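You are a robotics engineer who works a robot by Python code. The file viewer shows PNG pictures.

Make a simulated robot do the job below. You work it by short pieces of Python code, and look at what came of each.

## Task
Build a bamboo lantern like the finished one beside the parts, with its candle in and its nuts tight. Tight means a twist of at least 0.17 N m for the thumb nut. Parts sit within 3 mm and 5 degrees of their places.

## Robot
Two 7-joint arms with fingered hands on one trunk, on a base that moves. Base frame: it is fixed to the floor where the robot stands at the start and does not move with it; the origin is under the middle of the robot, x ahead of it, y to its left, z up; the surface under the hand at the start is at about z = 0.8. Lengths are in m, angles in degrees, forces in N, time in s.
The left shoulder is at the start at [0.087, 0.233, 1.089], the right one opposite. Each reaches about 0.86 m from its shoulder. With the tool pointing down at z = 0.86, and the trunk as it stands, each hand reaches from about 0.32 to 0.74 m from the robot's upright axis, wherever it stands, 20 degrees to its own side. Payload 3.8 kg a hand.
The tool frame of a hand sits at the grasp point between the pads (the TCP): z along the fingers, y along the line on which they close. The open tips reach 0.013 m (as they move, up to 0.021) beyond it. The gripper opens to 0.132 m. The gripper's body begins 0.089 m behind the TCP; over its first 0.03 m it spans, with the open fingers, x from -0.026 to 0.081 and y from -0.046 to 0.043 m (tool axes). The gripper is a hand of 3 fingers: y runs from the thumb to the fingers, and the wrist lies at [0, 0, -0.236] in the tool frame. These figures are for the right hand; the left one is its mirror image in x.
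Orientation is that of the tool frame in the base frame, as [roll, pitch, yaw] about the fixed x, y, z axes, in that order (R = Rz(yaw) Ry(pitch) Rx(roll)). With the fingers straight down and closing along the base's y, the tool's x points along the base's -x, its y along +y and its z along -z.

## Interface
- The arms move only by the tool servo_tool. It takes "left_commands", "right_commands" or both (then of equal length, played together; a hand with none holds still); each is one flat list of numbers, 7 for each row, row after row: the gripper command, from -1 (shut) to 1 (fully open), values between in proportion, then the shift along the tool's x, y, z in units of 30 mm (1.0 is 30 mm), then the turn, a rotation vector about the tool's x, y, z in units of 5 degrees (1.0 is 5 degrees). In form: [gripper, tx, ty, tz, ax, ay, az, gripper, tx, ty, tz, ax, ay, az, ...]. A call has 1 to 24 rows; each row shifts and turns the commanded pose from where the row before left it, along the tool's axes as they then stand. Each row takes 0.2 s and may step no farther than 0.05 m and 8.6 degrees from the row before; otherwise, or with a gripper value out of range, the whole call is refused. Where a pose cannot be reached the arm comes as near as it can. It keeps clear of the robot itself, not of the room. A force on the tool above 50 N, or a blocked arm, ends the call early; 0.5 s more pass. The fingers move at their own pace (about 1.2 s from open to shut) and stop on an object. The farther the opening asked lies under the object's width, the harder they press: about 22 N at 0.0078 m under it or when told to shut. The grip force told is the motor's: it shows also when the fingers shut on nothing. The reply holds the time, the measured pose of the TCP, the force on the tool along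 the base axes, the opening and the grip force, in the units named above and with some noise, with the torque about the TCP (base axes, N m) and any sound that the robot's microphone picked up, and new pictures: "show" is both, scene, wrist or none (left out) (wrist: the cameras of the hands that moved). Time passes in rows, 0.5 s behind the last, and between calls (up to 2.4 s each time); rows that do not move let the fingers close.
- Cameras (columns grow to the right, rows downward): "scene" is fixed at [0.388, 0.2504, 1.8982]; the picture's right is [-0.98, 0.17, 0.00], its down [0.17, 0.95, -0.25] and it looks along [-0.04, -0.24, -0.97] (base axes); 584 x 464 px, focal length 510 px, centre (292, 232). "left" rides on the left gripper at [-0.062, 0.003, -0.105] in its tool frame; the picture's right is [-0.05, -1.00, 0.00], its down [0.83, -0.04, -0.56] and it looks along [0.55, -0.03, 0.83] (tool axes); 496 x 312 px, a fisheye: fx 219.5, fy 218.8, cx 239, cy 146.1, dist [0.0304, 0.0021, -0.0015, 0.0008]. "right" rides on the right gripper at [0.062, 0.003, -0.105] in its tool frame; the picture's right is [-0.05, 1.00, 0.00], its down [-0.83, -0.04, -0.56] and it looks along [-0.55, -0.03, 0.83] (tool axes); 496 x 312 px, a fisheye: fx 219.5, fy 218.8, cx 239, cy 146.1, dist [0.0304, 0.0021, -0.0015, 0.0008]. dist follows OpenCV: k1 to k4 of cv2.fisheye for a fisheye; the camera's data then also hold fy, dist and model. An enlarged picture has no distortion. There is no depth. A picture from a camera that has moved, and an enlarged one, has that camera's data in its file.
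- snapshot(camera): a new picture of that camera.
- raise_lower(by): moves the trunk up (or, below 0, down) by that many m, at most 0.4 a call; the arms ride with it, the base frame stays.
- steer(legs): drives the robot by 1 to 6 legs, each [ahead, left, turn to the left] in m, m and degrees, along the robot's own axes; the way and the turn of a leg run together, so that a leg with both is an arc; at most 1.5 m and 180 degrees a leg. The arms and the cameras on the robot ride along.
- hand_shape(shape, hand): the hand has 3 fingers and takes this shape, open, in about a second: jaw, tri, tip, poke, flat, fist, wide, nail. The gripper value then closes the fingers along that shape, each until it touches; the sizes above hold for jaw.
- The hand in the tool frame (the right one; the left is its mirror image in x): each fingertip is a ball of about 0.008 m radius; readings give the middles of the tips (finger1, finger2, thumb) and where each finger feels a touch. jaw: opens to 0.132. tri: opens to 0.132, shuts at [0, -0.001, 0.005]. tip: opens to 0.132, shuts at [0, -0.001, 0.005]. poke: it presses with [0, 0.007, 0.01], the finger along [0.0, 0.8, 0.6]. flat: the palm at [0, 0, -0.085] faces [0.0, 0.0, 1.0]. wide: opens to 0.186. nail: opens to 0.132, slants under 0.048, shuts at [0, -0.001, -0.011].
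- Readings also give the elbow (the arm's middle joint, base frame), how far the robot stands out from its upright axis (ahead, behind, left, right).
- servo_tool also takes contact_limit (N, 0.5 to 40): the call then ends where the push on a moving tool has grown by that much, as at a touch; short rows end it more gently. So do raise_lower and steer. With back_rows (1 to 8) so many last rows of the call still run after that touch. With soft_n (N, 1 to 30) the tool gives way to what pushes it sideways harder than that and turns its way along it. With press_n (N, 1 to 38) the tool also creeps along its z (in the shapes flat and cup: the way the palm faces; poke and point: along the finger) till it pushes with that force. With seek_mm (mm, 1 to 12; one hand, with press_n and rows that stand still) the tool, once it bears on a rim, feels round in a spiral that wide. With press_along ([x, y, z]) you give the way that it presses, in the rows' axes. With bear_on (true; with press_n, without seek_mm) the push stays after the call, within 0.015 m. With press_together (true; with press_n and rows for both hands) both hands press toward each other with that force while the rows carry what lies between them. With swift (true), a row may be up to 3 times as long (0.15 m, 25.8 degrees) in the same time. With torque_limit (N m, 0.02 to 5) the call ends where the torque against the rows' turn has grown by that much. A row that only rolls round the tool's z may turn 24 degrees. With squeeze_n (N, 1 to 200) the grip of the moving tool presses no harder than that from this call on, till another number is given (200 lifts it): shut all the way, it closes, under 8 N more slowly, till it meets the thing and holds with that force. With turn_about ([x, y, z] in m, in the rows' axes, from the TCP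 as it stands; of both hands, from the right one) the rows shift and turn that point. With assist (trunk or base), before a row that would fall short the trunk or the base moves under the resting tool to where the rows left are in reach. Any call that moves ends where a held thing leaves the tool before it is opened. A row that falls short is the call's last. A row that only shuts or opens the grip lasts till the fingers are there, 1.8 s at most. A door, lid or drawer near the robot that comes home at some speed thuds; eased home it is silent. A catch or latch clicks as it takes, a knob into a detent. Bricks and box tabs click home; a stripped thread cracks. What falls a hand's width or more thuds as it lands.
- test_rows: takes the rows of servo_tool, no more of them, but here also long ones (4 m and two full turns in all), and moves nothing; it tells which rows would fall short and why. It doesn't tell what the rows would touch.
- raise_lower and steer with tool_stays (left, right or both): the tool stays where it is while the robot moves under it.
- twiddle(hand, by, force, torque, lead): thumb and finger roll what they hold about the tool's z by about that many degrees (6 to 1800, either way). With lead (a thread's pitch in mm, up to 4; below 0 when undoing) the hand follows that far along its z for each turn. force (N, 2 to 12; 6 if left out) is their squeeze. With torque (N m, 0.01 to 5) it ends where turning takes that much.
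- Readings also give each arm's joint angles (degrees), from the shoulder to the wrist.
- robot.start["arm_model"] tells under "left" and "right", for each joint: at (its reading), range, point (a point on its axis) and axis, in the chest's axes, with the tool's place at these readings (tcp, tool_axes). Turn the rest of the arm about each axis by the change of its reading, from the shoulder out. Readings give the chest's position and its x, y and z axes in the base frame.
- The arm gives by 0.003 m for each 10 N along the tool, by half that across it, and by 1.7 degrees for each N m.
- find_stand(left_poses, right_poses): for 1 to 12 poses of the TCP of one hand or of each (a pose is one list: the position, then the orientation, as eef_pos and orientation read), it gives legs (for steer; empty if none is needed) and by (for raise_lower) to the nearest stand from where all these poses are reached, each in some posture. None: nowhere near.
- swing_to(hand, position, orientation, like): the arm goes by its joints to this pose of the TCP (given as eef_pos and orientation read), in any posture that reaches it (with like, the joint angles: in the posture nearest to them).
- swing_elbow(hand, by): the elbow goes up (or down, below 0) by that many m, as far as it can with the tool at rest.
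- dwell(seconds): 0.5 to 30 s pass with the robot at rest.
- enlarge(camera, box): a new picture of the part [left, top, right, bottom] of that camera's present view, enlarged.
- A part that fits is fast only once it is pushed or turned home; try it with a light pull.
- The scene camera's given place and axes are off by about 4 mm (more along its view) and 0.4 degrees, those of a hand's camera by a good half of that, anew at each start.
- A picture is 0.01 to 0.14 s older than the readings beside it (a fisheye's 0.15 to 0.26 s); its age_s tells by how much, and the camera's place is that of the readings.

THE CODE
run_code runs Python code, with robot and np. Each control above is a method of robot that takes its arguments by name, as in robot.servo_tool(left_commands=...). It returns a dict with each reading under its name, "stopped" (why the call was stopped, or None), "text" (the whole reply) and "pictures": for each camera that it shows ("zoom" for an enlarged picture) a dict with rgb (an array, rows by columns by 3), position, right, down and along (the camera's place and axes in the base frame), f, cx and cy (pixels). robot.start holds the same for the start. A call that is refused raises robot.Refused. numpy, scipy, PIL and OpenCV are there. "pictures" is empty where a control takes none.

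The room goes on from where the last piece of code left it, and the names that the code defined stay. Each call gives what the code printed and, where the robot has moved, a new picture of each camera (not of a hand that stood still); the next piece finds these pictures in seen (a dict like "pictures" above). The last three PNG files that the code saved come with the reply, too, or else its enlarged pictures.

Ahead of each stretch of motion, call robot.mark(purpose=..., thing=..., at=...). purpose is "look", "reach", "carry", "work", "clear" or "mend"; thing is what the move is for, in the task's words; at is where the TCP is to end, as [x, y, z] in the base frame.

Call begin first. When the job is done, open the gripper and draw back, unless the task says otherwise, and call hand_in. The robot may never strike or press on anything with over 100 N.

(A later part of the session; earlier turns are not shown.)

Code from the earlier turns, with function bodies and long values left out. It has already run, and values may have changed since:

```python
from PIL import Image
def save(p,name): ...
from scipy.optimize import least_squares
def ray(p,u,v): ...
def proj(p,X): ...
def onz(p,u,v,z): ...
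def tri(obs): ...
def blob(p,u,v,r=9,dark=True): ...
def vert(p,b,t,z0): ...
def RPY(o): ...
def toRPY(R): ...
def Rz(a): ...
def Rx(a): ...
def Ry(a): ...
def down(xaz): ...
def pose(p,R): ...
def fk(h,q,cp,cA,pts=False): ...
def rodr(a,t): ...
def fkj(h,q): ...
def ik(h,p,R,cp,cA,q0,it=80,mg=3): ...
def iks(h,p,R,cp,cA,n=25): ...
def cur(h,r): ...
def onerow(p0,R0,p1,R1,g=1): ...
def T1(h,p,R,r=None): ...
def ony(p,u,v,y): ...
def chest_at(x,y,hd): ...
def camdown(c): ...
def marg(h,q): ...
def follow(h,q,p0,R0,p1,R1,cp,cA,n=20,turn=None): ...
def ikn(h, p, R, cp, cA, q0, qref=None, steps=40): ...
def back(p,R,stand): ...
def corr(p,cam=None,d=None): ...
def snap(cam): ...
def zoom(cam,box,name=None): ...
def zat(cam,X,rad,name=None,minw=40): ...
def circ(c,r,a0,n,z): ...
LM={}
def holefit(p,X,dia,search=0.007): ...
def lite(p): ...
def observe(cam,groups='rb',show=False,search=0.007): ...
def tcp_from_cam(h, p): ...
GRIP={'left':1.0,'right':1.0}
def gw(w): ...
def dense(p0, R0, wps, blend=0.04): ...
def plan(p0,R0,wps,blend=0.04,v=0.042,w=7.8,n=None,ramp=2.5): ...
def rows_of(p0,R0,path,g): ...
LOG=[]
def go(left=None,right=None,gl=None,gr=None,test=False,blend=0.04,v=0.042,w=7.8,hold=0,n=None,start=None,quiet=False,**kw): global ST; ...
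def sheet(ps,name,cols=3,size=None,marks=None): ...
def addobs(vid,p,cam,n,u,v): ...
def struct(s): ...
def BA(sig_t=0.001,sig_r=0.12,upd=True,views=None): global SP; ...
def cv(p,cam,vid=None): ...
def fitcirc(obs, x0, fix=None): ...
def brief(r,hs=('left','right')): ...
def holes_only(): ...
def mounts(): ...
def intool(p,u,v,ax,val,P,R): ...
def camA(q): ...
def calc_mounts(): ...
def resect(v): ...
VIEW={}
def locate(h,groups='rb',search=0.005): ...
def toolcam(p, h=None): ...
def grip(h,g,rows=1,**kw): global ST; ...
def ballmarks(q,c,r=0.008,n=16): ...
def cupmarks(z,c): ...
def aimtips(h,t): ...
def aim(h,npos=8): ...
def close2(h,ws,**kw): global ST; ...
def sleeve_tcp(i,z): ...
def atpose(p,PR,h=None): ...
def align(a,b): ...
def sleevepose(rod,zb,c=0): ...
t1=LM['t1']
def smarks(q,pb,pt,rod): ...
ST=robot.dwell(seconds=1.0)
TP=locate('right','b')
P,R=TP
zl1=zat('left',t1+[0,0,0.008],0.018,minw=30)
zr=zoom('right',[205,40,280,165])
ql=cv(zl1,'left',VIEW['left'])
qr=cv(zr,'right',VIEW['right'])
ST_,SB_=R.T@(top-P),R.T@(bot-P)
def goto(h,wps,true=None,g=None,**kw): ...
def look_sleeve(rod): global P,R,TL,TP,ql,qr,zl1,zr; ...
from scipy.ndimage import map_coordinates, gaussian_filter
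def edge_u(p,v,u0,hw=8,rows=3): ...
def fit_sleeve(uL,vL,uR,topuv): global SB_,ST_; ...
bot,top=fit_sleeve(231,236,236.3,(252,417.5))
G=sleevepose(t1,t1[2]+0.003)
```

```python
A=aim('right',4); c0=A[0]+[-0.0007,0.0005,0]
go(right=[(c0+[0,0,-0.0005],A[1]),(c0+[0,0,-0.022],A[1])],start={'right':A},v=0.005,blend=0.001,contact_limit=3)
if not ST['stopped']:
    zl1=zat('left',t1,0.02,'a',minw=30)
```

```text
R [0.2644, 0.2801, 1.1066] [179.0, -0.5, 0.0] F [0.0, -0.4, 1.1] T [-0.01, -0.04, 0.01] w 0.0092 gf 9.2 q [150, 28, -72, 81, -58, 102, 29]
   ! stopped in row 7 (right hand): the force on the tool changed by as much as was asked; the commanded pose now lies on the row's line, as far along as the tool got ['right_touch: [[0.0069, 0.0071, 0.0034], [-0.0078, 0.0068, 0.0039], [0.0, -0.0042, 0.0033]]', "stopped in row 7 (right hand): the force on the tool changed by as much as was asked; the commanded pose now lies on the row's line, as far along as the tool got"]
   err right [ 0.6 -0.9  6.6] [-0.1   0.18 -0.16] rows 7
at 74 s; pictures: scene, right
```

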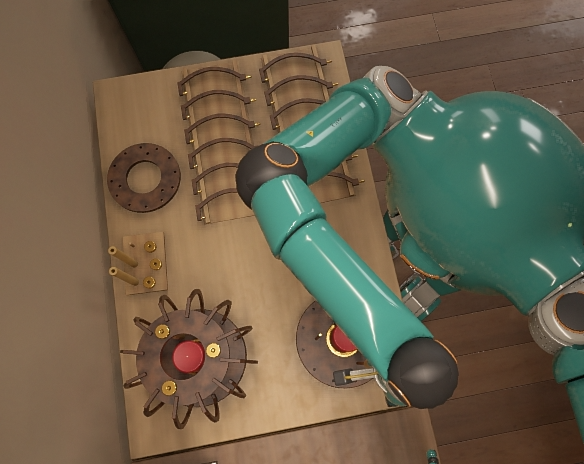

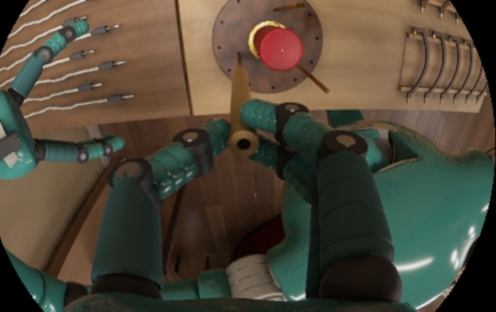

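```python
look_sleeve(t1)
```

```text
view 29 left 10 [-0.25 -1.09]
  resect rms 0.05 [ 0.36 -0.91  0.38 -0.03  0.   -0.03]
  tool [0.2715 0.4508 0.9884] [179.77 -30.02 -89.94] minus reading [1.  1.3 0.5] [-0.02  0.11 -0.  ]
view 30 right 10 [ 1.9  -1.85]
  resect rms 0.17 [-1.88  0.24  0.44 -0.2  -0.06  0.16]
  tool [0.2653 0.283  1.1055] [179.    -0.4   -0.06] minus reading [ 0.9  2.9 -1.1] [-0.    0.1  -0.06]
predicted bottom - rod [  0.2755   1.2569 -13.6828] top [  0.7052   1.3468 126.3195] uv [[254.8, 117.7], [248.9, 210.7]] [[236.3, 154.7], [252.0, 417.5]]
at 74 s; pictures: a.png
```

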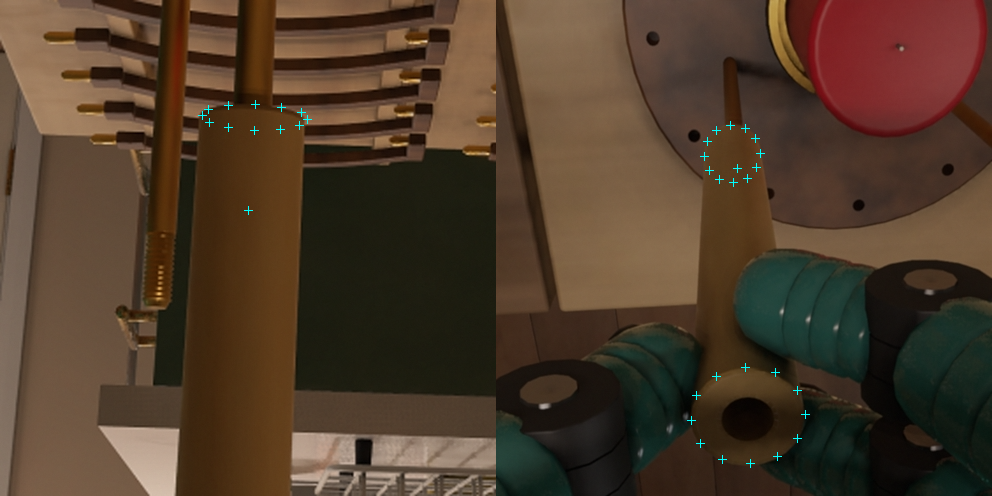

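```python
A=aim('right',4); c0=A[0]+[-0.0002,-0.0011,0]
go(right=[(c0+[0,0,0.0002],A[1]),(c0+[0,0,-0.03],A[1])],start={'right':A},v=0.005,blend=0.0005,contact_limit=5)
```

```text
R [0.2622, 0.2794, 1.1038] [179.1, -0.7, -0.1] F [-0.1, -0.2, 0.0] T [-0.01, -0.02, 0.02] w 0.0091 gf 10.0 q [149, 29, -72, 82, -58, 102, 29]
   ! stopped in row 4 (right hand): the force on the tool changed by as much as was asked; the commanded pose now lies on the row's line, as far along as the tool got ['right_touch: [[0.0071, 0.0062, 0.0045], [-0.0078, 0.0077, 0.0037], [0.0002, -0.0038, 0.003]]', "stopped in row 4 (right hand): the force on the tool changed by as much as was asked; the commanded pose now lies on the row's line, as far along as the tool got"]
   err right [-1.1 -0.9 28.3] [-0.04 -0.03 -0.26] rows 9
at 75 s; pictures: scene
```

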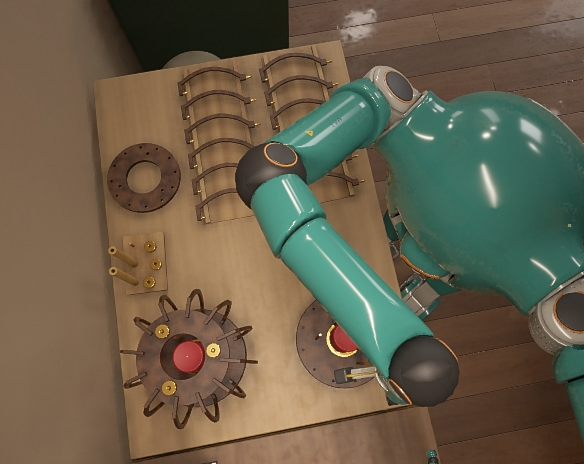

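```python
look_sleeve(t1-[0,0,0.018])
Image.fromarray(zr['rgb'][60:220,160:320]).resize((640,640),Image.BICUBIC).save('b.png')
print(LOG[-1])
```

```text
view 31 left 10 [-0.22 -1.1 ]
  resect rms 0.05 [ 0.38 -0.93  0.35 -0.04 -0.   -0.04]
  tool [0.2715 0.4508 0.9884] [179.76 -30.03 -89.93] minus reading [0.9 1.4 0.5] [-0.03  0.12 -0.  ]
view 32 right 10 [ 1.08 -2.01]
  resect rms 0.17 [-1.71 -0.25  2.07 -0.05 -0.03  0.06]
  tool [0.2629 0.2809 1.1044] [179.05  -0.56  -0.03] minus reading [0.7 1.5 0.6] [-0.05  0.14  0.07]
predicted bottom - rod [-1.7414 -0.7512  3.2147] top [ -1.7148  -0.7778 143.2177] uv [[231.9, 230.4], [244.2, 208.9]] [[236.3, 154.7], [252.0, 417.5]]
clock: 75.3
left_eef_pos: [0.2706, 0.4494, 0.9879]
left_orientation: [179.9, -30.0, -90.0]
left_ft_force: [-0.3, -0.8, -0.4]
left_torque: [-0.02, 0.02, -0.04]
left_gripper_width: 0.132
left_finger_force: 0.0
left_shape: jaw
left_fingertips: [[-0.0121, 0.0737, 0.0049], [0.0124, 0.0737, 0.005], [0.0006, -0.0749, 0.0039]]
left_joint angles: [111.7, 89.0, -71.1, 97.7, -46.6, 91.5, 10.1]
left_elbow: [-0.0262, 0.5804, 1.1533]
right_eef_pos: [0.2622, 0.2794, 1.1038]
right_orientation: [179.1, -0.7, -0.1]
right_ft_force: [-0.1, -0.2, 0.0]
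right_torque: [-0.01, -0.02, 0.02]
right_gripper_width: 0.0091
right_finger_force: 10.0
right_shape: jaw
right_fingertips: [[0.012, 0.0098, 0.0031], [-0.0115, 0.0117, 0.0036], [0.0005, -0.0107, 0.0032]]
right_touch: [[0.0071, 0.0062, 0.0045], [-0.0078, 0.0077, 0.0037], [0.0002, -0.0038, 0.003]]
right_joint angles: [149.4, 28.7, -71.8, 82.1, -57.7, 101.6, 29.1]
right_elbow: [0.3779, 0.0195, 1.2688]
right joints allow a turn about the tool's z of: [150.0, -200.0]
trunk travel left (down, up): [-0.374, 0.107]
robot x, y, heading: [-0.019, 0.0183, 27.9]
stands out: [0.568, 0.28, 0.574, 0.297]
chest position: [0.0212, 0.037, 1.074]
chest axes: [[0.7897, 0.4152, -0.4516], [-0.4654, 0.8851, 0.0], [0.3997, 0.2101, 0.8922]]
stopped in row 4 (right hand): the force on the tool changed by as much as was asked; the commanded pose now lies on the row's line, as far along as the tool got
at 75 s; pictures: a.png, b.png
```

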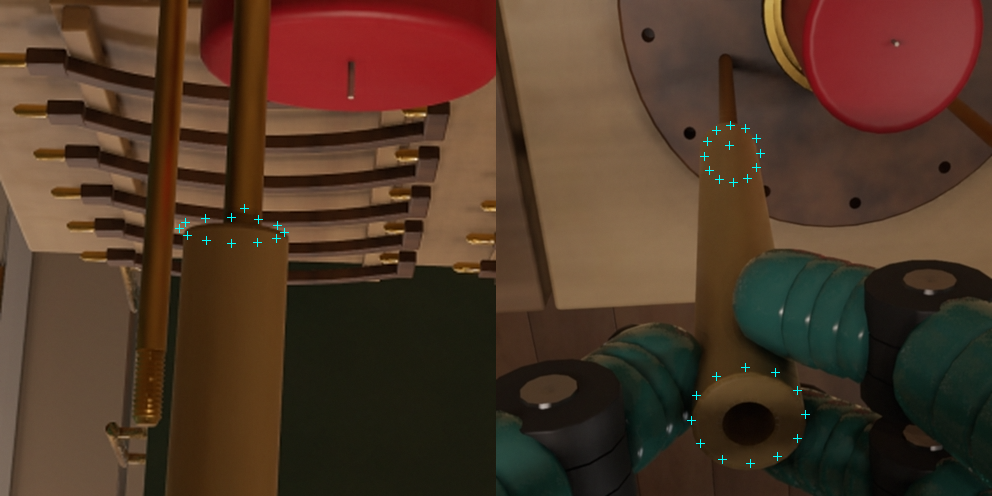

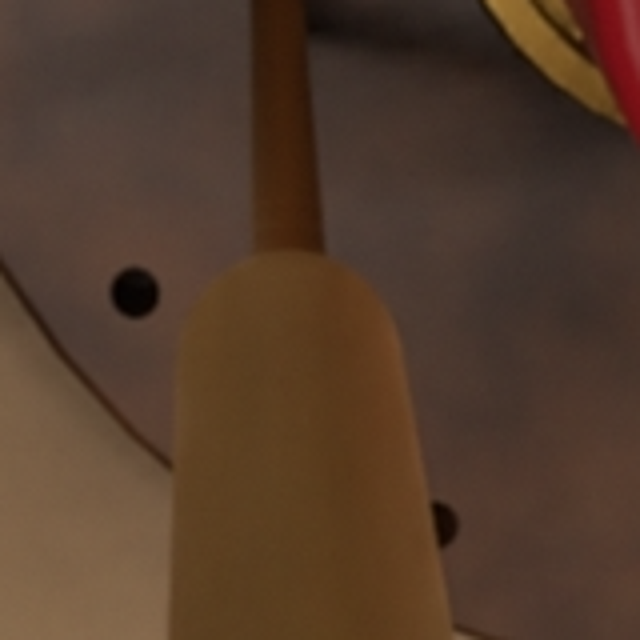

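```python
def nudge(h,d,hold=2,dR=None,**kw):
    A=aim(h,4); R1=A[1] if dR is None else dR@A[1]
    print('  aim',A[0],toRPY(A[1]).round(2))
    return go(**{h:[(A[0]+np.array(d)/1000,R1)]},start={h:A},hold=hold,**kw)
nudge('right',[1.4,0.2,1.5],v=0.003)
```

```text
aim [0.2633 0.2796 1.1048] [179.14  -0.67   0.16]
R [0.2643, 0.2793, 1.1063] [179.1, -0.6, 0.1] F [-0.18, 0.03, -0.16] T [-0.01, 0.02, -0.01] w 0.0088 gf 10.5 q [149, 29, -72, 82, -58, 102, 29]
   ! None ['right_touch: [[0.0064, 0.006, 0.004], [-0.008, 0.0082, 0.0038], [-0.0003, -0.0025, 0.0033]]']
   err right [-0.4 -0.5 -0. ] [-0.04  0.07 -0.06] rows 5
at 76 s; pictures: scene
```

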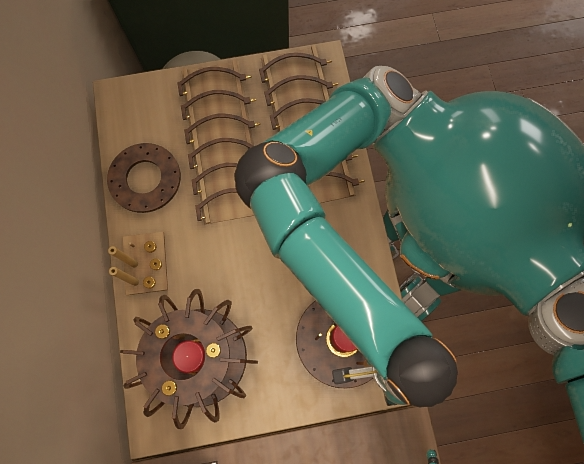

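```python
look_sleeve(t1-[0,0,0.018])
```

```text
view 33 left 10 [-0.21 -0.78]
  resect rms 0.05 [ 0.29 -0.67  0.48 -0.02  0.   -0.02]
  tool [0.2714 0.4507 0.9886] [179.8  -30.01 -89.95] minus reading [0.8 1.2 0.6] [-0.01  0.09 -0.01]
view 34 right 10 [ 0.17 -2.24]
  resect rms 0.15 [-2.03 -0.41  0.03 -0.08 -0.06  0.06]
  tool [0.2656 0.2806 1.1064] [179.07  -0.44  -0.04] minus reading [1.3 1.3 0.1] [-0.03  0.16 -0.14]
predicted bottom - rod [ 0.6366 -0.9822  5.2489] top [  0.953   -1.0548 145.2516] uv [[247.3, 243.0], [244.7, 207.3]] [[236.3, 154.7], [252.0, 417.5]]
at 76 s; pictures: a.png
```

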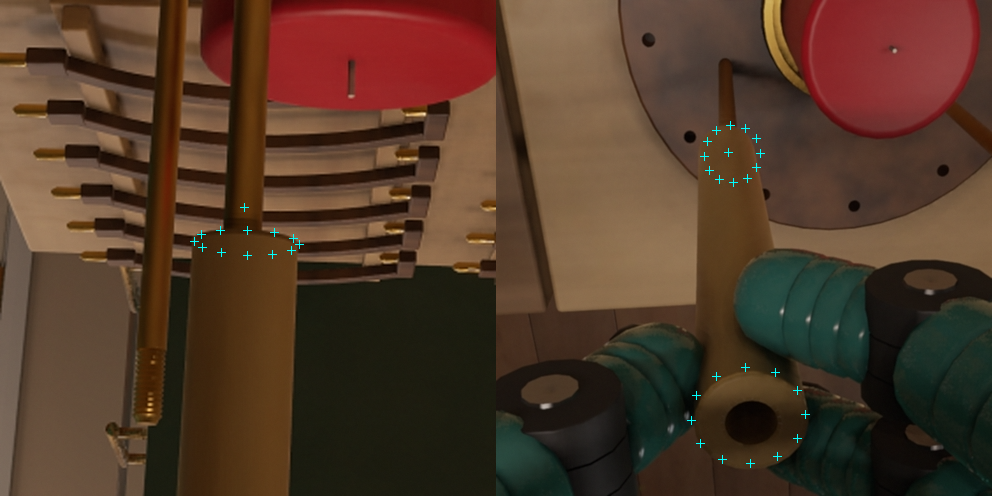

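```python
A=aim('right',4); print(A[0])
go(right=[(A[0]+[0,0,-0.02],A[1])],start={'right':A},v=0.005,contact_limit=4)
```

```text
[0.2647 0.2798 1.1062]
R [0.2636, 0.2798, 1.1032] [179.2, -0.6, 0.0] F [0.0, 0.0, -0.1] T [-0.02, 0.0, 0.04] w 0.0088 gf 9.7 q [149, 29, -72, 82, -58, 102, 29]
   ! stopped in row 4 (right hand): the force on the tool changed by as much as was asked; the commanded pose now lies on the row's line, as far along as the tool got ['right_touch: [[0.0066, 0.0073, 0.0043], [-0.0079, 0.0085, 0.0045], [0.0, -0.0025, 0.0031]]', "stopped in row 4 (right hand): the force on the tool changed by as much as was asked; the commanded pose now lies on the row's line, as far along as the tool got"]
   err right [-1.1 -0.  17. ] [ 0.06  0.05 -0.16] rows 7
at 78 s; pictures: scene, right
```

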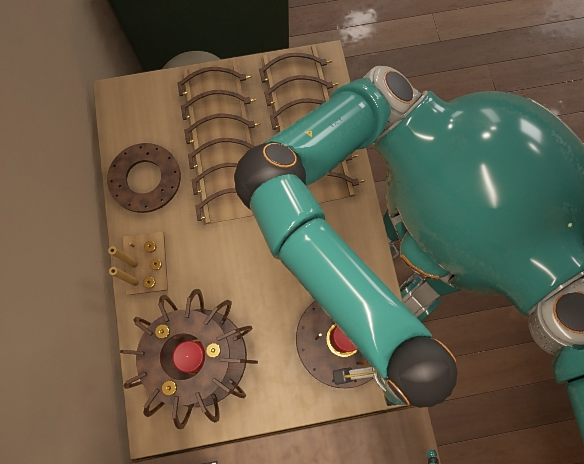

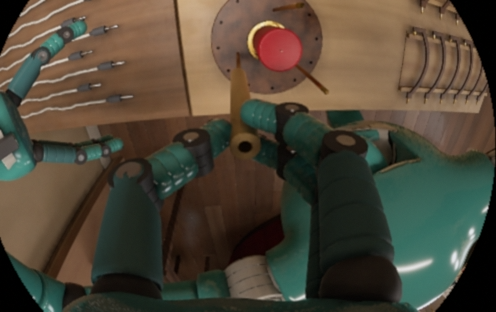

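```python
look_sleeve(t1-[0,0,0.018])
z3=zoom('left',[222,178,242,198]); z4=zoom('right',[225,50,255,80]); sheet([z3,z4],'b')
```

```text
view 35 left 10 [-0.23 -1.25]
  resect rms 0.05 [ 0.36 -0.95  0.42 -0.03  0.   -0.03]
  tool [0.2715 0.4508 0.9883] [179.77 -30.02 -89.93] minus reading [1.  1.3 0.4] [-0.02  0.12 -0.  ]
view 36 right 10 [ 2.41 -2.02]
  resect rms 0.14 [-1.92  1.58  0.22 -0.12 -0.07  0.1 ]
  tool [0.2651 0.2814 1.1031] [178.98  -0.47  -0.02] minus reading [ 1.5  1.6 -0.1] [-0.22  0.13 -0.03]
predicted bottom - rod [ 0.1751 -0.3599  1.9533] top [  0.4261  -0.22   141.956 ] uv [[244.8, 222.6], [244.3, 209.3]] [[236.3, 154.7], [252.0, 417.5]]
at 78 s; pictures: a.png, b.png
```

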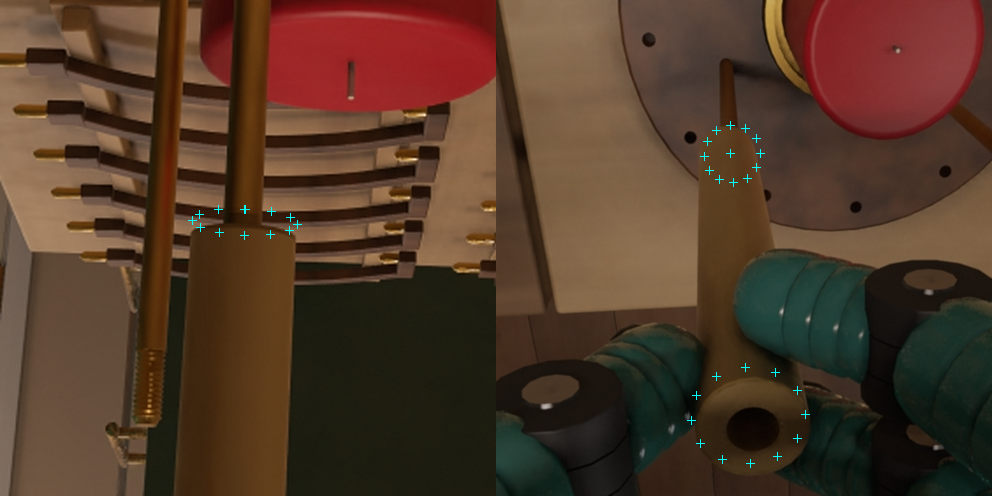

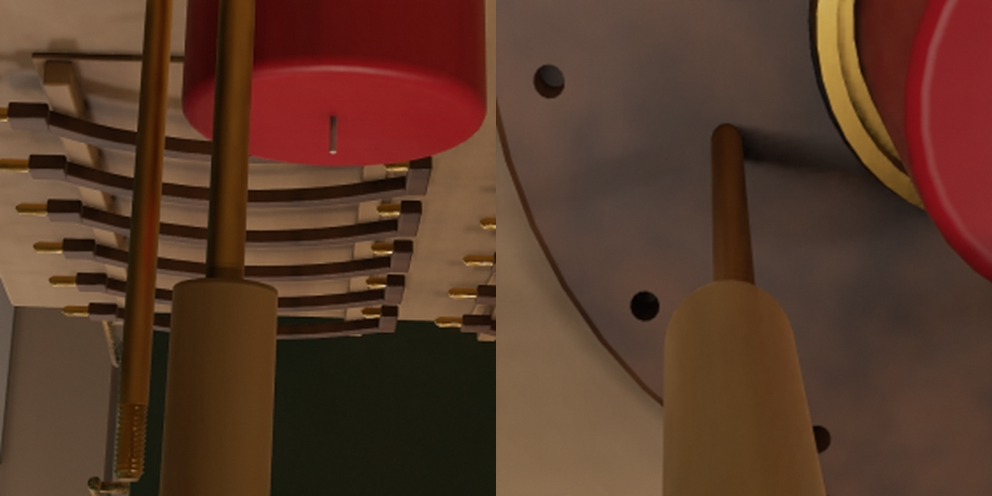

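```python
def cyl_center(p,q,X0,X1,rad,hwmm=1.8,n=7):
    # lateral offset (mm, along the picture's right) of an upright cylinder against the line X0-X1, sample by sample
    out=[]
    for t in np.linspace(0,1,n):
        X=np.array(X0)+(np.array(X1)-np.array(X0))*t; u,v=proj(q,X)[0]; s=q['f']/((X-q['position'])@q['along'])/1000
        hw=int(hwmm*s)+2
        if not(5<v<p['rgb'].shape[0]-5 and u-rad*s-hw>2 and u+rad*s+hw<p['rgb'].shape[1]-3): out.append((np.nan,np.nan)); continue
        l=edge_u(p,v,u-rad*s,hw); r=edge_u(p,v,u+rad*s,hw); out.append((((l+r)/2-u)/s,(r-l)/s))
    return np.array(out)
def offsets(rod,zb):
    global zl1,zr,ql,qr
    zl1=zat('left',[rod[0],rod[1],zb],0.02,minw=28); zr=zat('right',[rod[0],rod[1],zb],0.02,minw=30)
    ql=cv(zl1,'left',VIEW['left']); qr=cv(zr,'right',VIEW['right']); ax=lambda z: [rod[0],rod[1],z]
    for nm,p,q,a,b in (('L',zl1,ql,(-0.016,-0.005),(0.003,0.015)),('R',zr,qr,(-0.075,-0.045),(0.006,0.035))):
        r_=cyl_center(p,q,ax(zb+a[0]),ax(zb+a[1]),3.0,1.3,5); s_=cyl_center(p,q,ax(zb+b[0]),ax(zb+b[1]),8.0,2.5,6)
        print(nm,'rod',r_[:,0].round(2),r_[:,1].round(1),'sleeve',s_[:,0].round(2),s_[:,1].round(1))
    sheet([zl1,zr],'a')
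offsets(t1,0.9748)
nudge('right',[0,-1.1,0.3],v=0.002)
```

```text
L rod [-0.17 -0.2  -0.16 -0.14 -0.15] [5.8 5.9 5.9 6.  5.9] sleeve [-0.   -1.35 -1.35 -1.28 -1.33 -1.3 ] [16.  18.9 18.9 18.6 18.8 18.7]
R rod [-0.03 -0.05 -0.03 -0.04 -0.05] [5.9 5.8 5.8 5.8 5.8] sleeve [-0.92 -0.82 -0.74 -0.83 -0.54 -0.47] [16.4 16.4 16.4 16.7 16.3 16.3]
  aim [0.2649 0.2798 1.1046] [179.14  -0.65   0.16]
R [0.2645, 0.2794, 1.1055] [179.2, -0.6, 0.0] F [-0.11, -0.04, -0.07] T [0.02, 0.02, -0.01] w 0.0091 gf 10.4 q [149, 29, -72, 82, -58, 102, 29]
   ! None ['right_touch: [[0.0068, 0.0071, 0.0042], [-0.0082, 0.008, 0.0041], [0.0008, -0.0031, 0.0032]]']
   err right [-0.4  0.7  0.6] [ 0.06  0.05 -0.16] rows 4
at 78 s; pictures: scene, a.png
```

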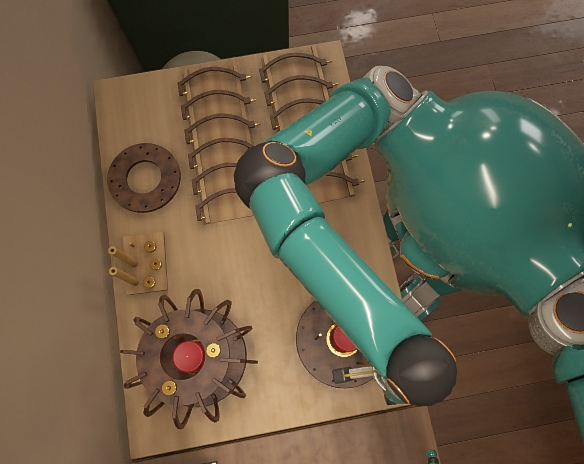

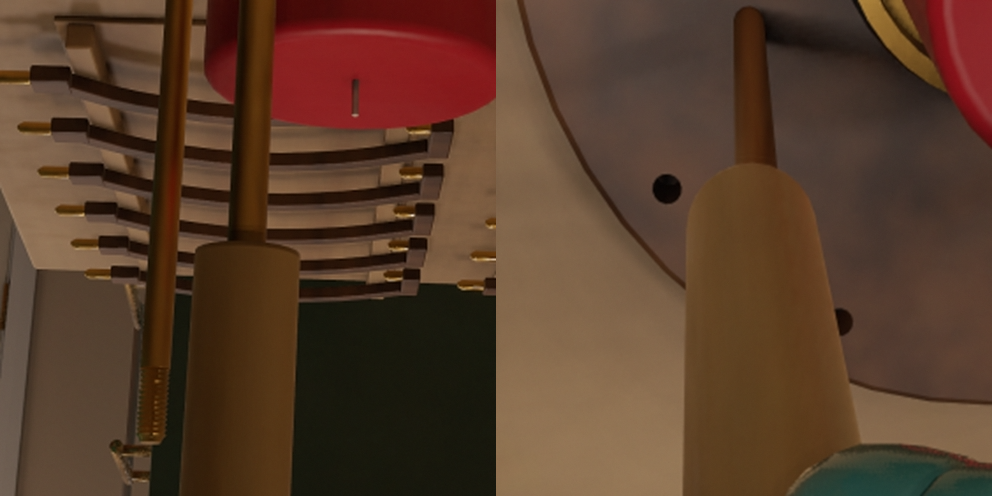

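```python
TP=locate('right','b'); offsets(t1,0.9748)
```

```text
view 37 right 10 [ 2.66 -1.47]
  resect rms 0.12 [-1.25  1.36  0.14 -0.2  -0.02 -0.02]
  tool [0.2655 0.28   1.1046] [179.06  -0.46  -0.04] minus reading [ 1.   0.6 -0.9] [-0.14  0.14 -0.04]
L rod [-0.15 -0.15 -0.12 -0.09 -0.11] [5.8 5.8 5.9 6.  5.9] sleeve [ 0.45 -0.96 -1.05 -1.01 -1.06 -1.06] [15.9 19.1 19.2 19.1 19.2 19. ]
R rod [-0.02 -0.   -0.03 -0.02 -0.05] [5.9 5.9 5.9 5.9 5.9] sleeve [-0.38 -0.25 -1.   -0.15  0.15  0.26] [16.6 16.6 18.3 16.9 16.6 16.5]
at 78 s; pictures: a.png
```

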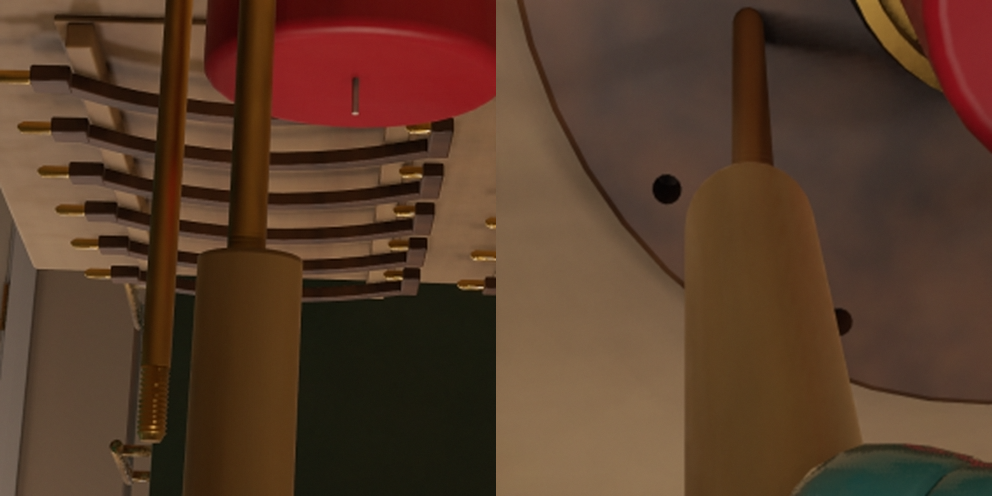

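```python
A=aim('right',4); print(A[0]); c0=A[0]+[-0.0003,-0.0008,0]
rows=rows_of(*A,[(c0,A[1],0),(c0,A[1],0)]+[(c0+[0,0,-d],A[1],0) for d in (0.001,0.002,0.004,0.007,0.011,0.015,0.02)],GRIP['right'])
ST=robot.servo_tool(right_commands=sum(rows,[]),contact_limit=4); brief(ST,['right'])
```

```text
[0.2649 0.2786 1.1046]
R [0.2641, 0.2769, 1.1038] [179.2, -0.6, 0.0] F [-0.1, 0.0, 1.4] T [0.01, 0.02, -0.01] w 0.0088 gf 9.8 q [149, 29, -72, 83, -58, 102, 29]
   ! stopped in row 6 (right hand): the force on the tool changed by as much as was asked; the commanded pose now lies on the row's line, as far along as the tool got ['right_touch: [[0.0069, 0.007, 0.0036], [-0.0087, 0.008, 0.0042], [0.0008, -0.0036, 0.0035]]', "stopped in row 6 (right hand): the force on the tool changed by as much as was asked; the commanded pose now lies on the row's line, as far along as the tool got"]
at 80 s; pictures: scene
```

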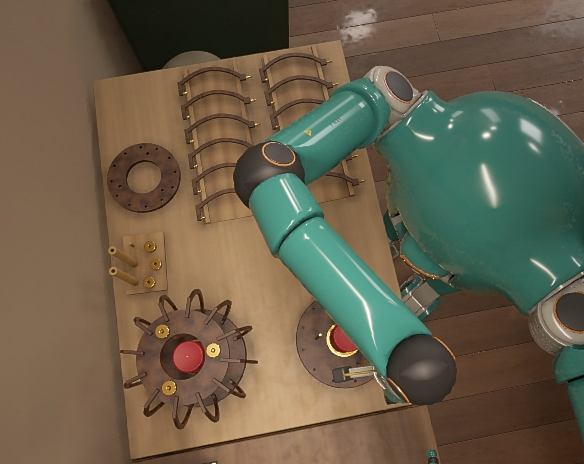

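```python
TL=locate('left','b'); TP=locate('right','b'); offsets(t1,0.9748)
z3=zat('left',[t1[0],t1[1],0.975],0.008,minw=16); z4=zat('left',LM['t2']-[0,0,0.01],0.008,minw=16); z5=zoom('right',[228,125,262,160]); sheet([z3,z4,z5],'b')
```

```text
view 38 left 10 [-0.19 -0.98]
  resect rms 0.05 [ 0.38 -0.86  0.41 -0.03 -0.01 -0.04]
  tool [0.2715 0.4507 0.9884] [179.77 -30.02 -89.94] minus reading [1.  1.3 0.5] [-0.02  0.12 -0.01]
view 39 right 10 [ 1.8 -1.1]
  resect rms 0.16 [-1.14  1.02  0.29 -0.1  -0.03  0.09]
  tool [0.2648 0.2798 1.103 ] [178.96  -0.54  -0.05] minus reading [ 0.7  2.9 -0.8] [-0.24  0.06 -0.05]
L rod [-0.14 -0.15 -0.13 -0.08 -0.13] [5.8 5.8 5.9 6.  5.9] sleeve [ 0.49 -0.98 -1.05 -1.03 -1.07 -1.06] [16.  19.1 19.1 19.  19.1 19. ]
R rod [-0.13 -0.15 -0.15 -0.18 -0.21] [5.9 5.9 5.9 5.9 5.9] sleeve [-0.45 -0.3  -1.11 -0.18  0.14  0.26] [16.5 16.5 18.4 16.8 16.4 16.4]
at 80 s; pictures: a.png, b.png
```

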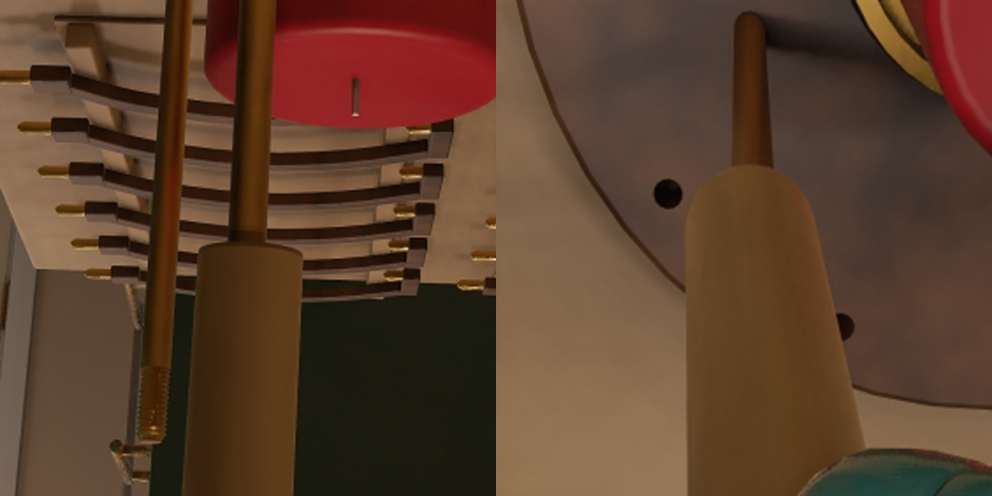

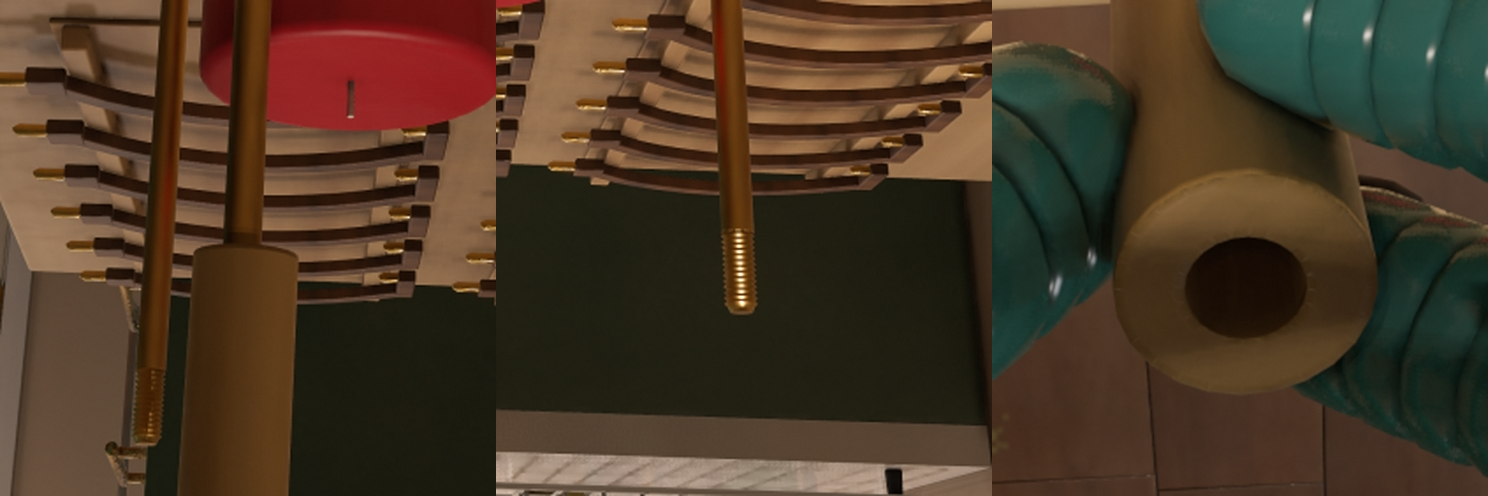

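```python
A=aim('right',4); print(A[0]); c0=A[0]+[-0.0005,-0.0001,0]
rows=rows_of(*A,[(A[0]+[0,0,0.002],A[1],0),(c0+[0,0,0.004],A[1],0),(c0+[0,0,0.004],A[1],0),(c0+[0,0,0.0025],A[1],0),(c0+[0,0,0.001],A[1],0),(c0+[0,0,0.001],A[1],0)],GRIP['right'])
ST=robot.servo_tool(right_commands=sum(rows,[])); brief(ST,['right'])
```

```text
[0.2645 0.2779 1.103 ]
R [0.2645, 0.2783, 1.104] [179.2, -0.6, 0.0] F [0.2, 0.7, -0.7] T [-0.01, 0.01, 0.01] w 0.0085 gf 9.7 q [149, 29, -72, 82, -58, 102, 29]
   ! None ['right_touch: [[0.0068, 0.0068, 0.0041], [-0.009, 0.0088, 0.0037], [0.0003, -0.0035, 0.0027]]']
at 82 s; pictures: scene
```

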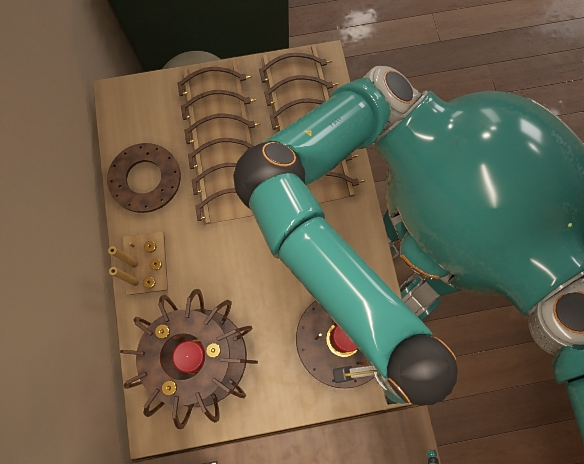

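```python
def cyl_center(p,q,X0,X1,rad,hwmm=1.8,n=7):
    out=[]
    for t in np.linspace(0,1,n):
        X=np.array(X0)+(np.array(X1)-np.array(X0))*t; u,v=proj(q,X)[0]; s=q['f']/((X-q['position'])@q['along'])/1000
        hw=int(hwmm*s)+2
        if not(5<v<p['rgb'].shape[0]-5 and u-rad*s-hw>2 and u+rad*s+hw<p['rgb'].shape[1]-3): out.append((np.nan,np.nan)); continue
        l=edge_u(p,v,u-rad*s,hw); r=edge_u(p,v,u+rad*s,hw)
        if abs((r-l)/s-2*rad)>1.0:
            l2=edge_u(p,v,r-2*rad*s,4); r2=edge_u(p,v,l+2*rad*s,4)
            l,r=(l2,r) if abs((l2+r)/2-u)<abs((l+r2)/2-u) else (l,r2)
        out.append((((l+r)/2-u)/s,(r-l)/s))
    return np.array(out)
TL=locate('left','b'); TP=locate('right','b'); offsets(t1,0.976)
```

```text
view 40 left 10 [-0.15 -0.56]
  resect rms 0.05 [ 0.42 -0.5   0.5  -0.02 -0.03 -0.03]
  tool [0.2716 0.4506 0.9887] [179.76 -30.01 -89.95] minus reading [1.  1.1 0.8] [-0.01  0.12 -0.02]
view 41 right 8 [ 3.32 -1.11]
  resect rms 0.16 [-0.95  1.43  1.02 -0.22 -0.04  0.07]
  tool [0.264  0.2791 1.1046] [179.09  -0.49  -0.04] minus reading [-0.5  0.8  0.6] [-0.11  0.11 -0.04]
L rod [ 0.04 -0.05 -0.03 -0.07 -0.01] [5.9 5.9 5.8 5.8 5.9] sleeve [-0.6  -0.69 -0.63 -0.69 -0.69 -0.71] [16.2 16.2 16.1 16.1 16.1 16.2]
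R rod [0.06 0.09 0.07 0.09 0.08] [5.8 5.9 5.8 5.9 5.9] sleeve [0.19 0.34 0.48 0.61 0.76 0.89] [16.3 16.3 16.3 16.2 16.2 16.2]
at 82 s; pictures: a.png
```

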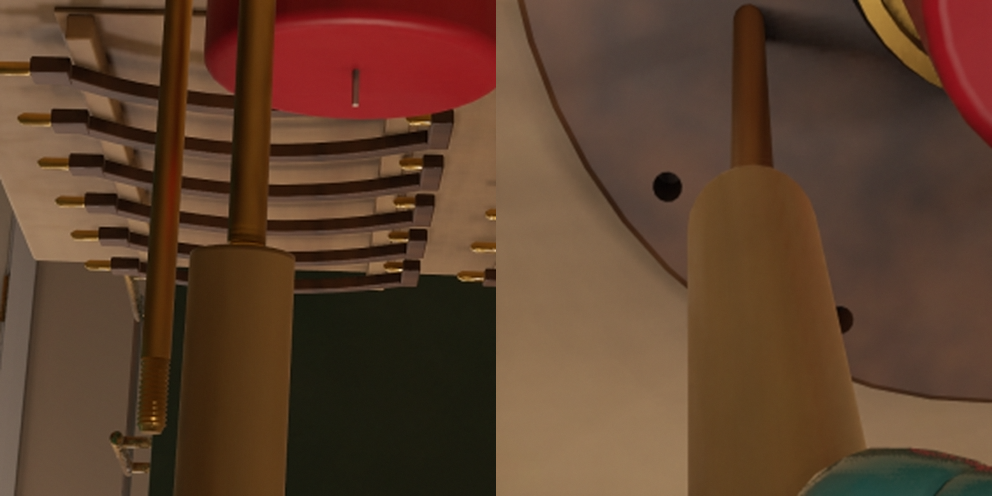

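```python
nudge('right',[0.5,0,0],v=0.002,hold=2)
TL=locate('left','b'); TP=locate('right','b'); offsets(t1,0.976)
```

```text
aim [0.2642 0.2778 1.104 ] [179.14  -0.66   0.16]
R [0.2646, 0.2782, 1.1041] [179.2, -0.6, 0.0] F [-0.19, 0.38, 0.1] T [-0.02, 0.01, -0.01] w 0.0085 gf 10.1 q [149, 29, -72, 82, -58, 102, 29]
   ! None ['right_touch: [[0.007, 0.0063, 0.0038], [-0.0076, 0.0082, 0.0047], [-0.0005, -0.0032, 0.0029]]']
   err right [-0.1  0.4  0.1] [ 0.06  0.06 -0.16] rows 3
view 42 left 10 [-0.2  -0.66]
  resect rms 0.05 [ 0.3  -0.64  0.46 -0.03  0.   -0.02]
  tool [0.2714 0.4507 0.9886] [179.79 -30.02 -89.95] minus reading [0.8 1.2 0.7] [-0.02  0.1  -0.  ]
view 43 right 10 [ 2.76 -1.21]
  resect rms 0.14 [-1.08  0.78  1.14 -0.21 -0.03  0.08]
  tool [0.2646 0.2791 1.1042] [179.09  -0.49  -0.05] minus reading [0.  0.9 0.1] [-0.11  0.11 -0.05]
L rod [-0.06 -0.16 -0.13 -0.18 -0.11] [5.9 5.9 5.8 5.8 5.9] sleeve [-0.12  0.01 -0.17 -0.16 -0.23 -0.24] [16.2 15.9 16.1 16.1 16.1 16.2]
R rod [0.02 0.05 0.03 0.05 0.02] [5.9 5.9 5.8 5.9 5.9] sleeve [0.24 0.32 0.51 0.66 0.8  0.91] [16.4 16.5 16.4 16.4 16.4 16.3]
at 82 s; pictures: scene, a.png
```

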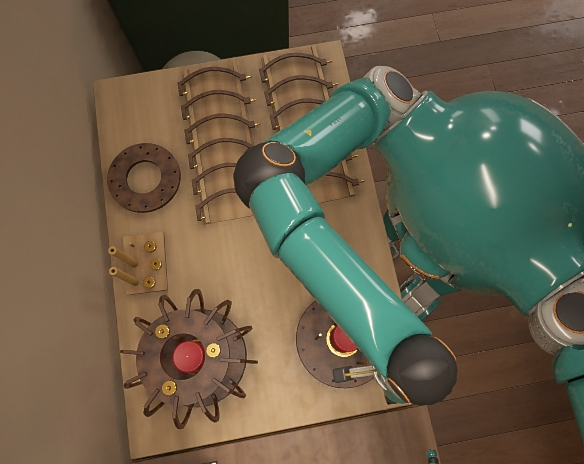

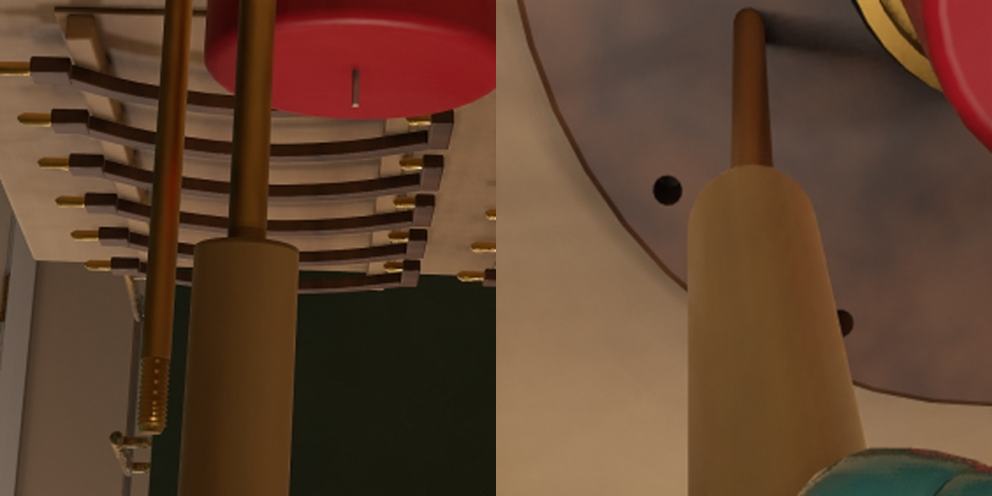

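```python
A=aim('right',4); c0=A[0]
rows=rows_of(*A,[(c0+[0,0,-d],A[1],0) for d in (0.001,0.002,0.004,0.007,0.011,0.015,0.02)],GRIP['right'])
ST=robot.servo_tool(right_commands=sum(rows,[]),contact_limit=4); brief(ST,['right'])
```

```text
R [0.2637, 0.2791, 1.103] [179.1, -0.6, 0.1] F [-0.1, 0.1, 0.6] T [-0.03, 0.0, -0.01] w 0.0086 gf 10.7 q [149, 29, -72, 83, -58, 102, 29]
   ! stopped in row 4 (right hand): the force on the tool changed by as much as was asked; the commanded pose now lies on the row's line, as far along as the tool got ['right_touch: [[0.007, 0.0068, 0.0042], [-0.0075, 0.0082, 0.0046], [-0.0001, -0.0035, 0.0036]]', "stopped in row 4 (right hand): the force on the tool changed by as much as was asked; the commanded pose now lies on the row's line, as far along as the tool got"]
at 84 s; pictures: scene
```

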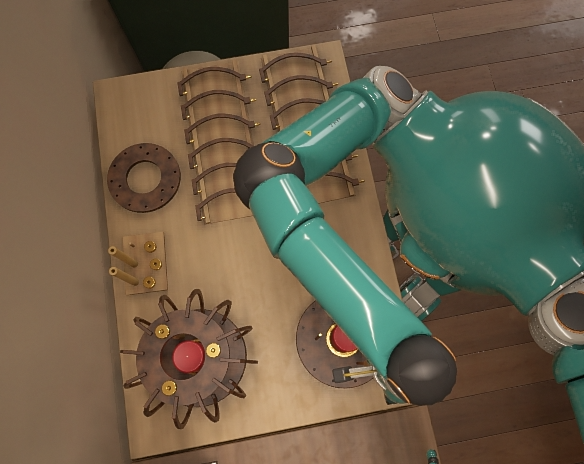

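```python
TL=locate('left','b'); TP=locate('right','b'); offsets(t1,0.9748)
im=Image.fromarray(zl1['rgb'][190:300,180:320]).resize((980,770),Image.BICUBIC); im=Image.fromarray(np.clip(np.asarray(im)*2.2,0,255).astype(np.uint8)); im.save('b.png')
print(proj(ql,[[t1[0],t1[1]+0.003,z] for z in (0.972,0.9744)]),proj(ql,[[t1[0],t1[1]+0.008,z] for z in (0.9744,)]))
```

```text
view 44 left 10 [-0.17 -1.2 ]
  resect rms 0.05 [ 0.28 -0.96  0.41 -0.03  0.01 -0.03]
  tool [0.2714 0.4508 0.9883] [179.77 -30.02 -89.93] minus reading [0.9 1.4 0.4] [-0.02  0.11  0.  ]
view 45 right 11 [ 1.74 -2.65]
  resect rms 0.25 [-2.12  1.18  0.08 -0.1  -0.08  0.01]
  tool [0.2649 0.2796 1.1029] [179.07  -0.48  -0.04] minus reading [ 1.2  0.5 -0.1] [-0.03  0.12 -0.14]
L rod [-0.16 -0.18 -0.16 -0.12 -0.17] [5.8 5.8 5.9 6.  5.9] sleeve [-0.04 -0.02 -0.01 -0.08 -0.08 -0.11] [15.9 16.2 16.2 16.2 16.2 16.2]
R rod [-0.   -0.02  0.   -0.02 -0.01] [5.9 5.9 5.9 5.9 5.9] sleeve [-0.6  -0.45 -0.31 -0.13  0.04  0.18] [16.5 16.5 16.5 16.4 16.4 16.4]
[[248.5253 230.3051]
 [247.8162 245.9835]] [[247.9364 237.6212]]
at 84 s; pictures: a.png, b.png
```

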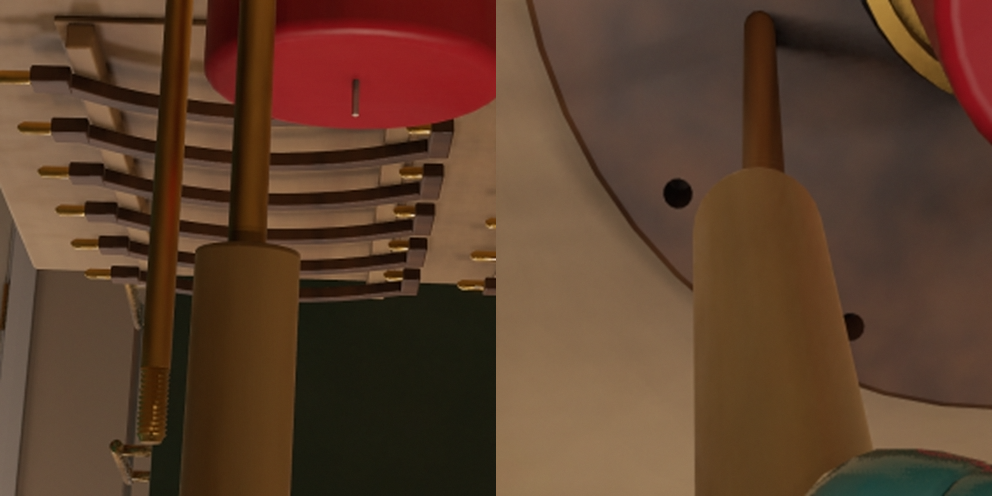

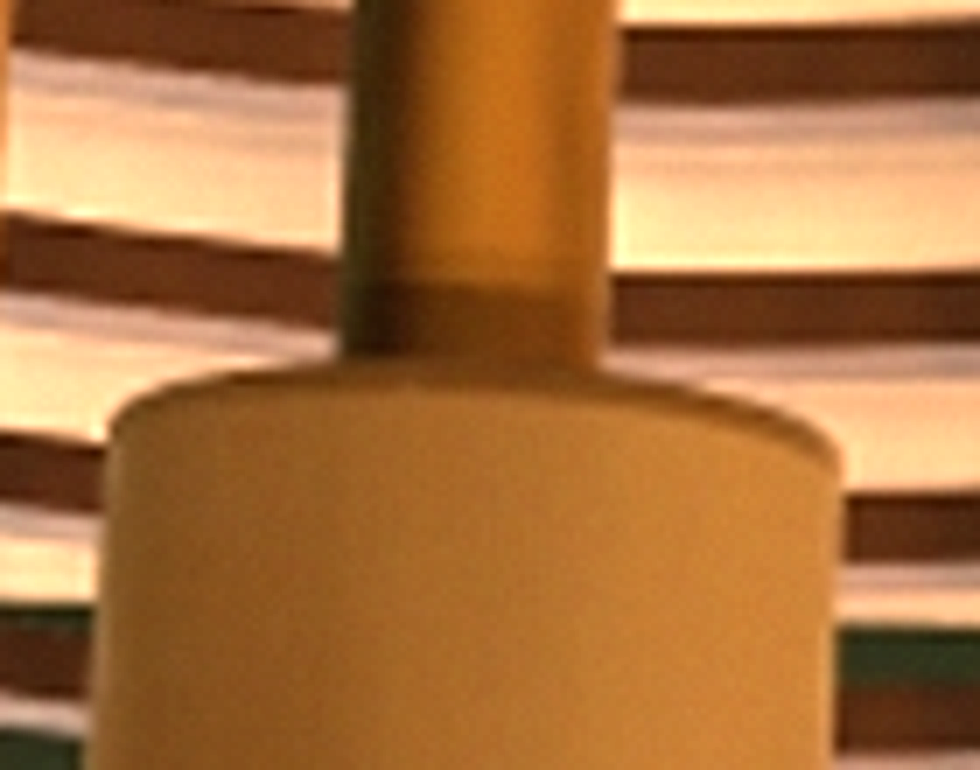

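```python
A=aim('right',8); print(A[0]); c0=np.array([0.2646,0.2770,A[0][2]])
rows=rows_of(*A,[(c0+[0,0,0.002],A[1],0),(c0+[0,0,0.003],A[1],0),(c0+[0,0,0.003],A[1],0),(c0+[0,0,0.003],A[1],0)],GRIP['right'])
ST=robot.servo_tool(right_commands=sum(rows,[]))
rows=rows_of(c0+[0,0,0.003],A[1],[(c0+[0,0,0.003-d],A[1],0) for d in (0.001,0.002,0.004,0.007,0.011,0.015,0.02)],GRIP['right'])
ST=robot.servo_tool(right_commands=sum(rows,[]),contact_limit=4); brief(ST,['right'])
if ST['stopped']: TL=locate('left','b'); TP=locate('right','b'); offsets(t1,0.9748)
```

```text
[0.2645 0.2778 1.1034]
R [0.2644, 0.276, 1.0861] [179.1, -0.6, 0.1] F [-1.0, 0.2, 0.2] T [0.0, -0.02, 0.0] w 0.0085 gf 10.3 q [148, 30, -72, 85, -59, 100, 30]
   ! None ['right_touch: [[0.0064, 0.0073, 0.0038], [-0.0076, 0.0079, 0.0039], [-0.0002, -0.0031, 0.0034]]']
at 86 s; pictures: scene, right
```

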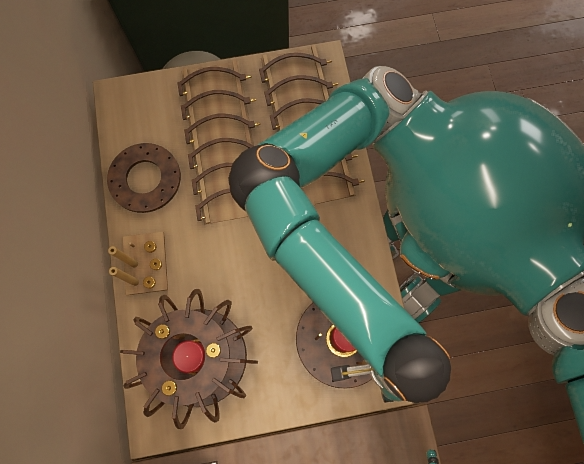

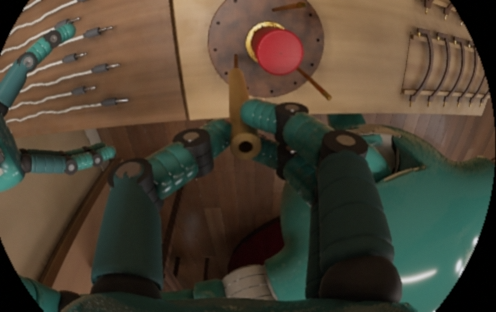

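```python
A=aim('right',4); Rt=down(0)@align([-0.0008,-0.0042,0.14],[0,0,1]); c=np.array([t1[0],t1[1]+0.004,0])
go(right=[(c+[0,0,1.06],Rt),(c+[0,0,0.966],Rt)],start={'right':A},v=0.014,blend=0.01)
if abs(ST['right_ft_force'][2])<4: go(right=[(c+[0,0,0.945],Rt)],start={'right':(c+[0,0,0.966],Rt)},v=0.004,contact_limit=4)
zl=zat('left',[t1[0],t1[1],0.905],0.10,'a')
```

```text
R [0.265, 0.2819, 0.9661] [178.1, -0.5, 0.0] F [1.2, 0.2, -0.6] T [-0.04, 0.01, 0.0] w 0.0084 gf 10.5 q [138, 27, -78, 96, -68, 89, 35]
   ! None ['right_touch: [[0.0071, 0.0074, 0.0038], [-0.0086, 0.0086, 0.0044], [0.0, -0.0025, 0.0029]]']
   err right [0.4 0.  0.1] [-0.18 -0.17 -0.01] rows 11
R [0.2639, 0.281, 0.9511] [178.2, -0.4, 0.0] F [0.9, -0.3, 1.0] T [0.01, 0.02, 0.01] w 0.0085 gf 10.0 q [136, 27, -79, 96, -70, 88, 36]
   ! stopped in row 7 (right hand): the force on the tool changed by as much as was asked; the commanded pose now lies on the row's line, as far along as the tool got ['right_touch: [[0.0068, 0.0065, 0.0033], [-0.0082, 0.0083, 0.0038], [-0.0005, -0.0024, 0.0027]]', "stopped in row 7 (right hand): the force on the tool changed by as much as was asked; the commanded pose now lies on the row's line, as far along as the tool got"]
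   err right [-0.7 -0.9  6.1] [-0.08 -0.07 -0.01] rows 8
at 91 s; pictures: scene, right, a.png
```

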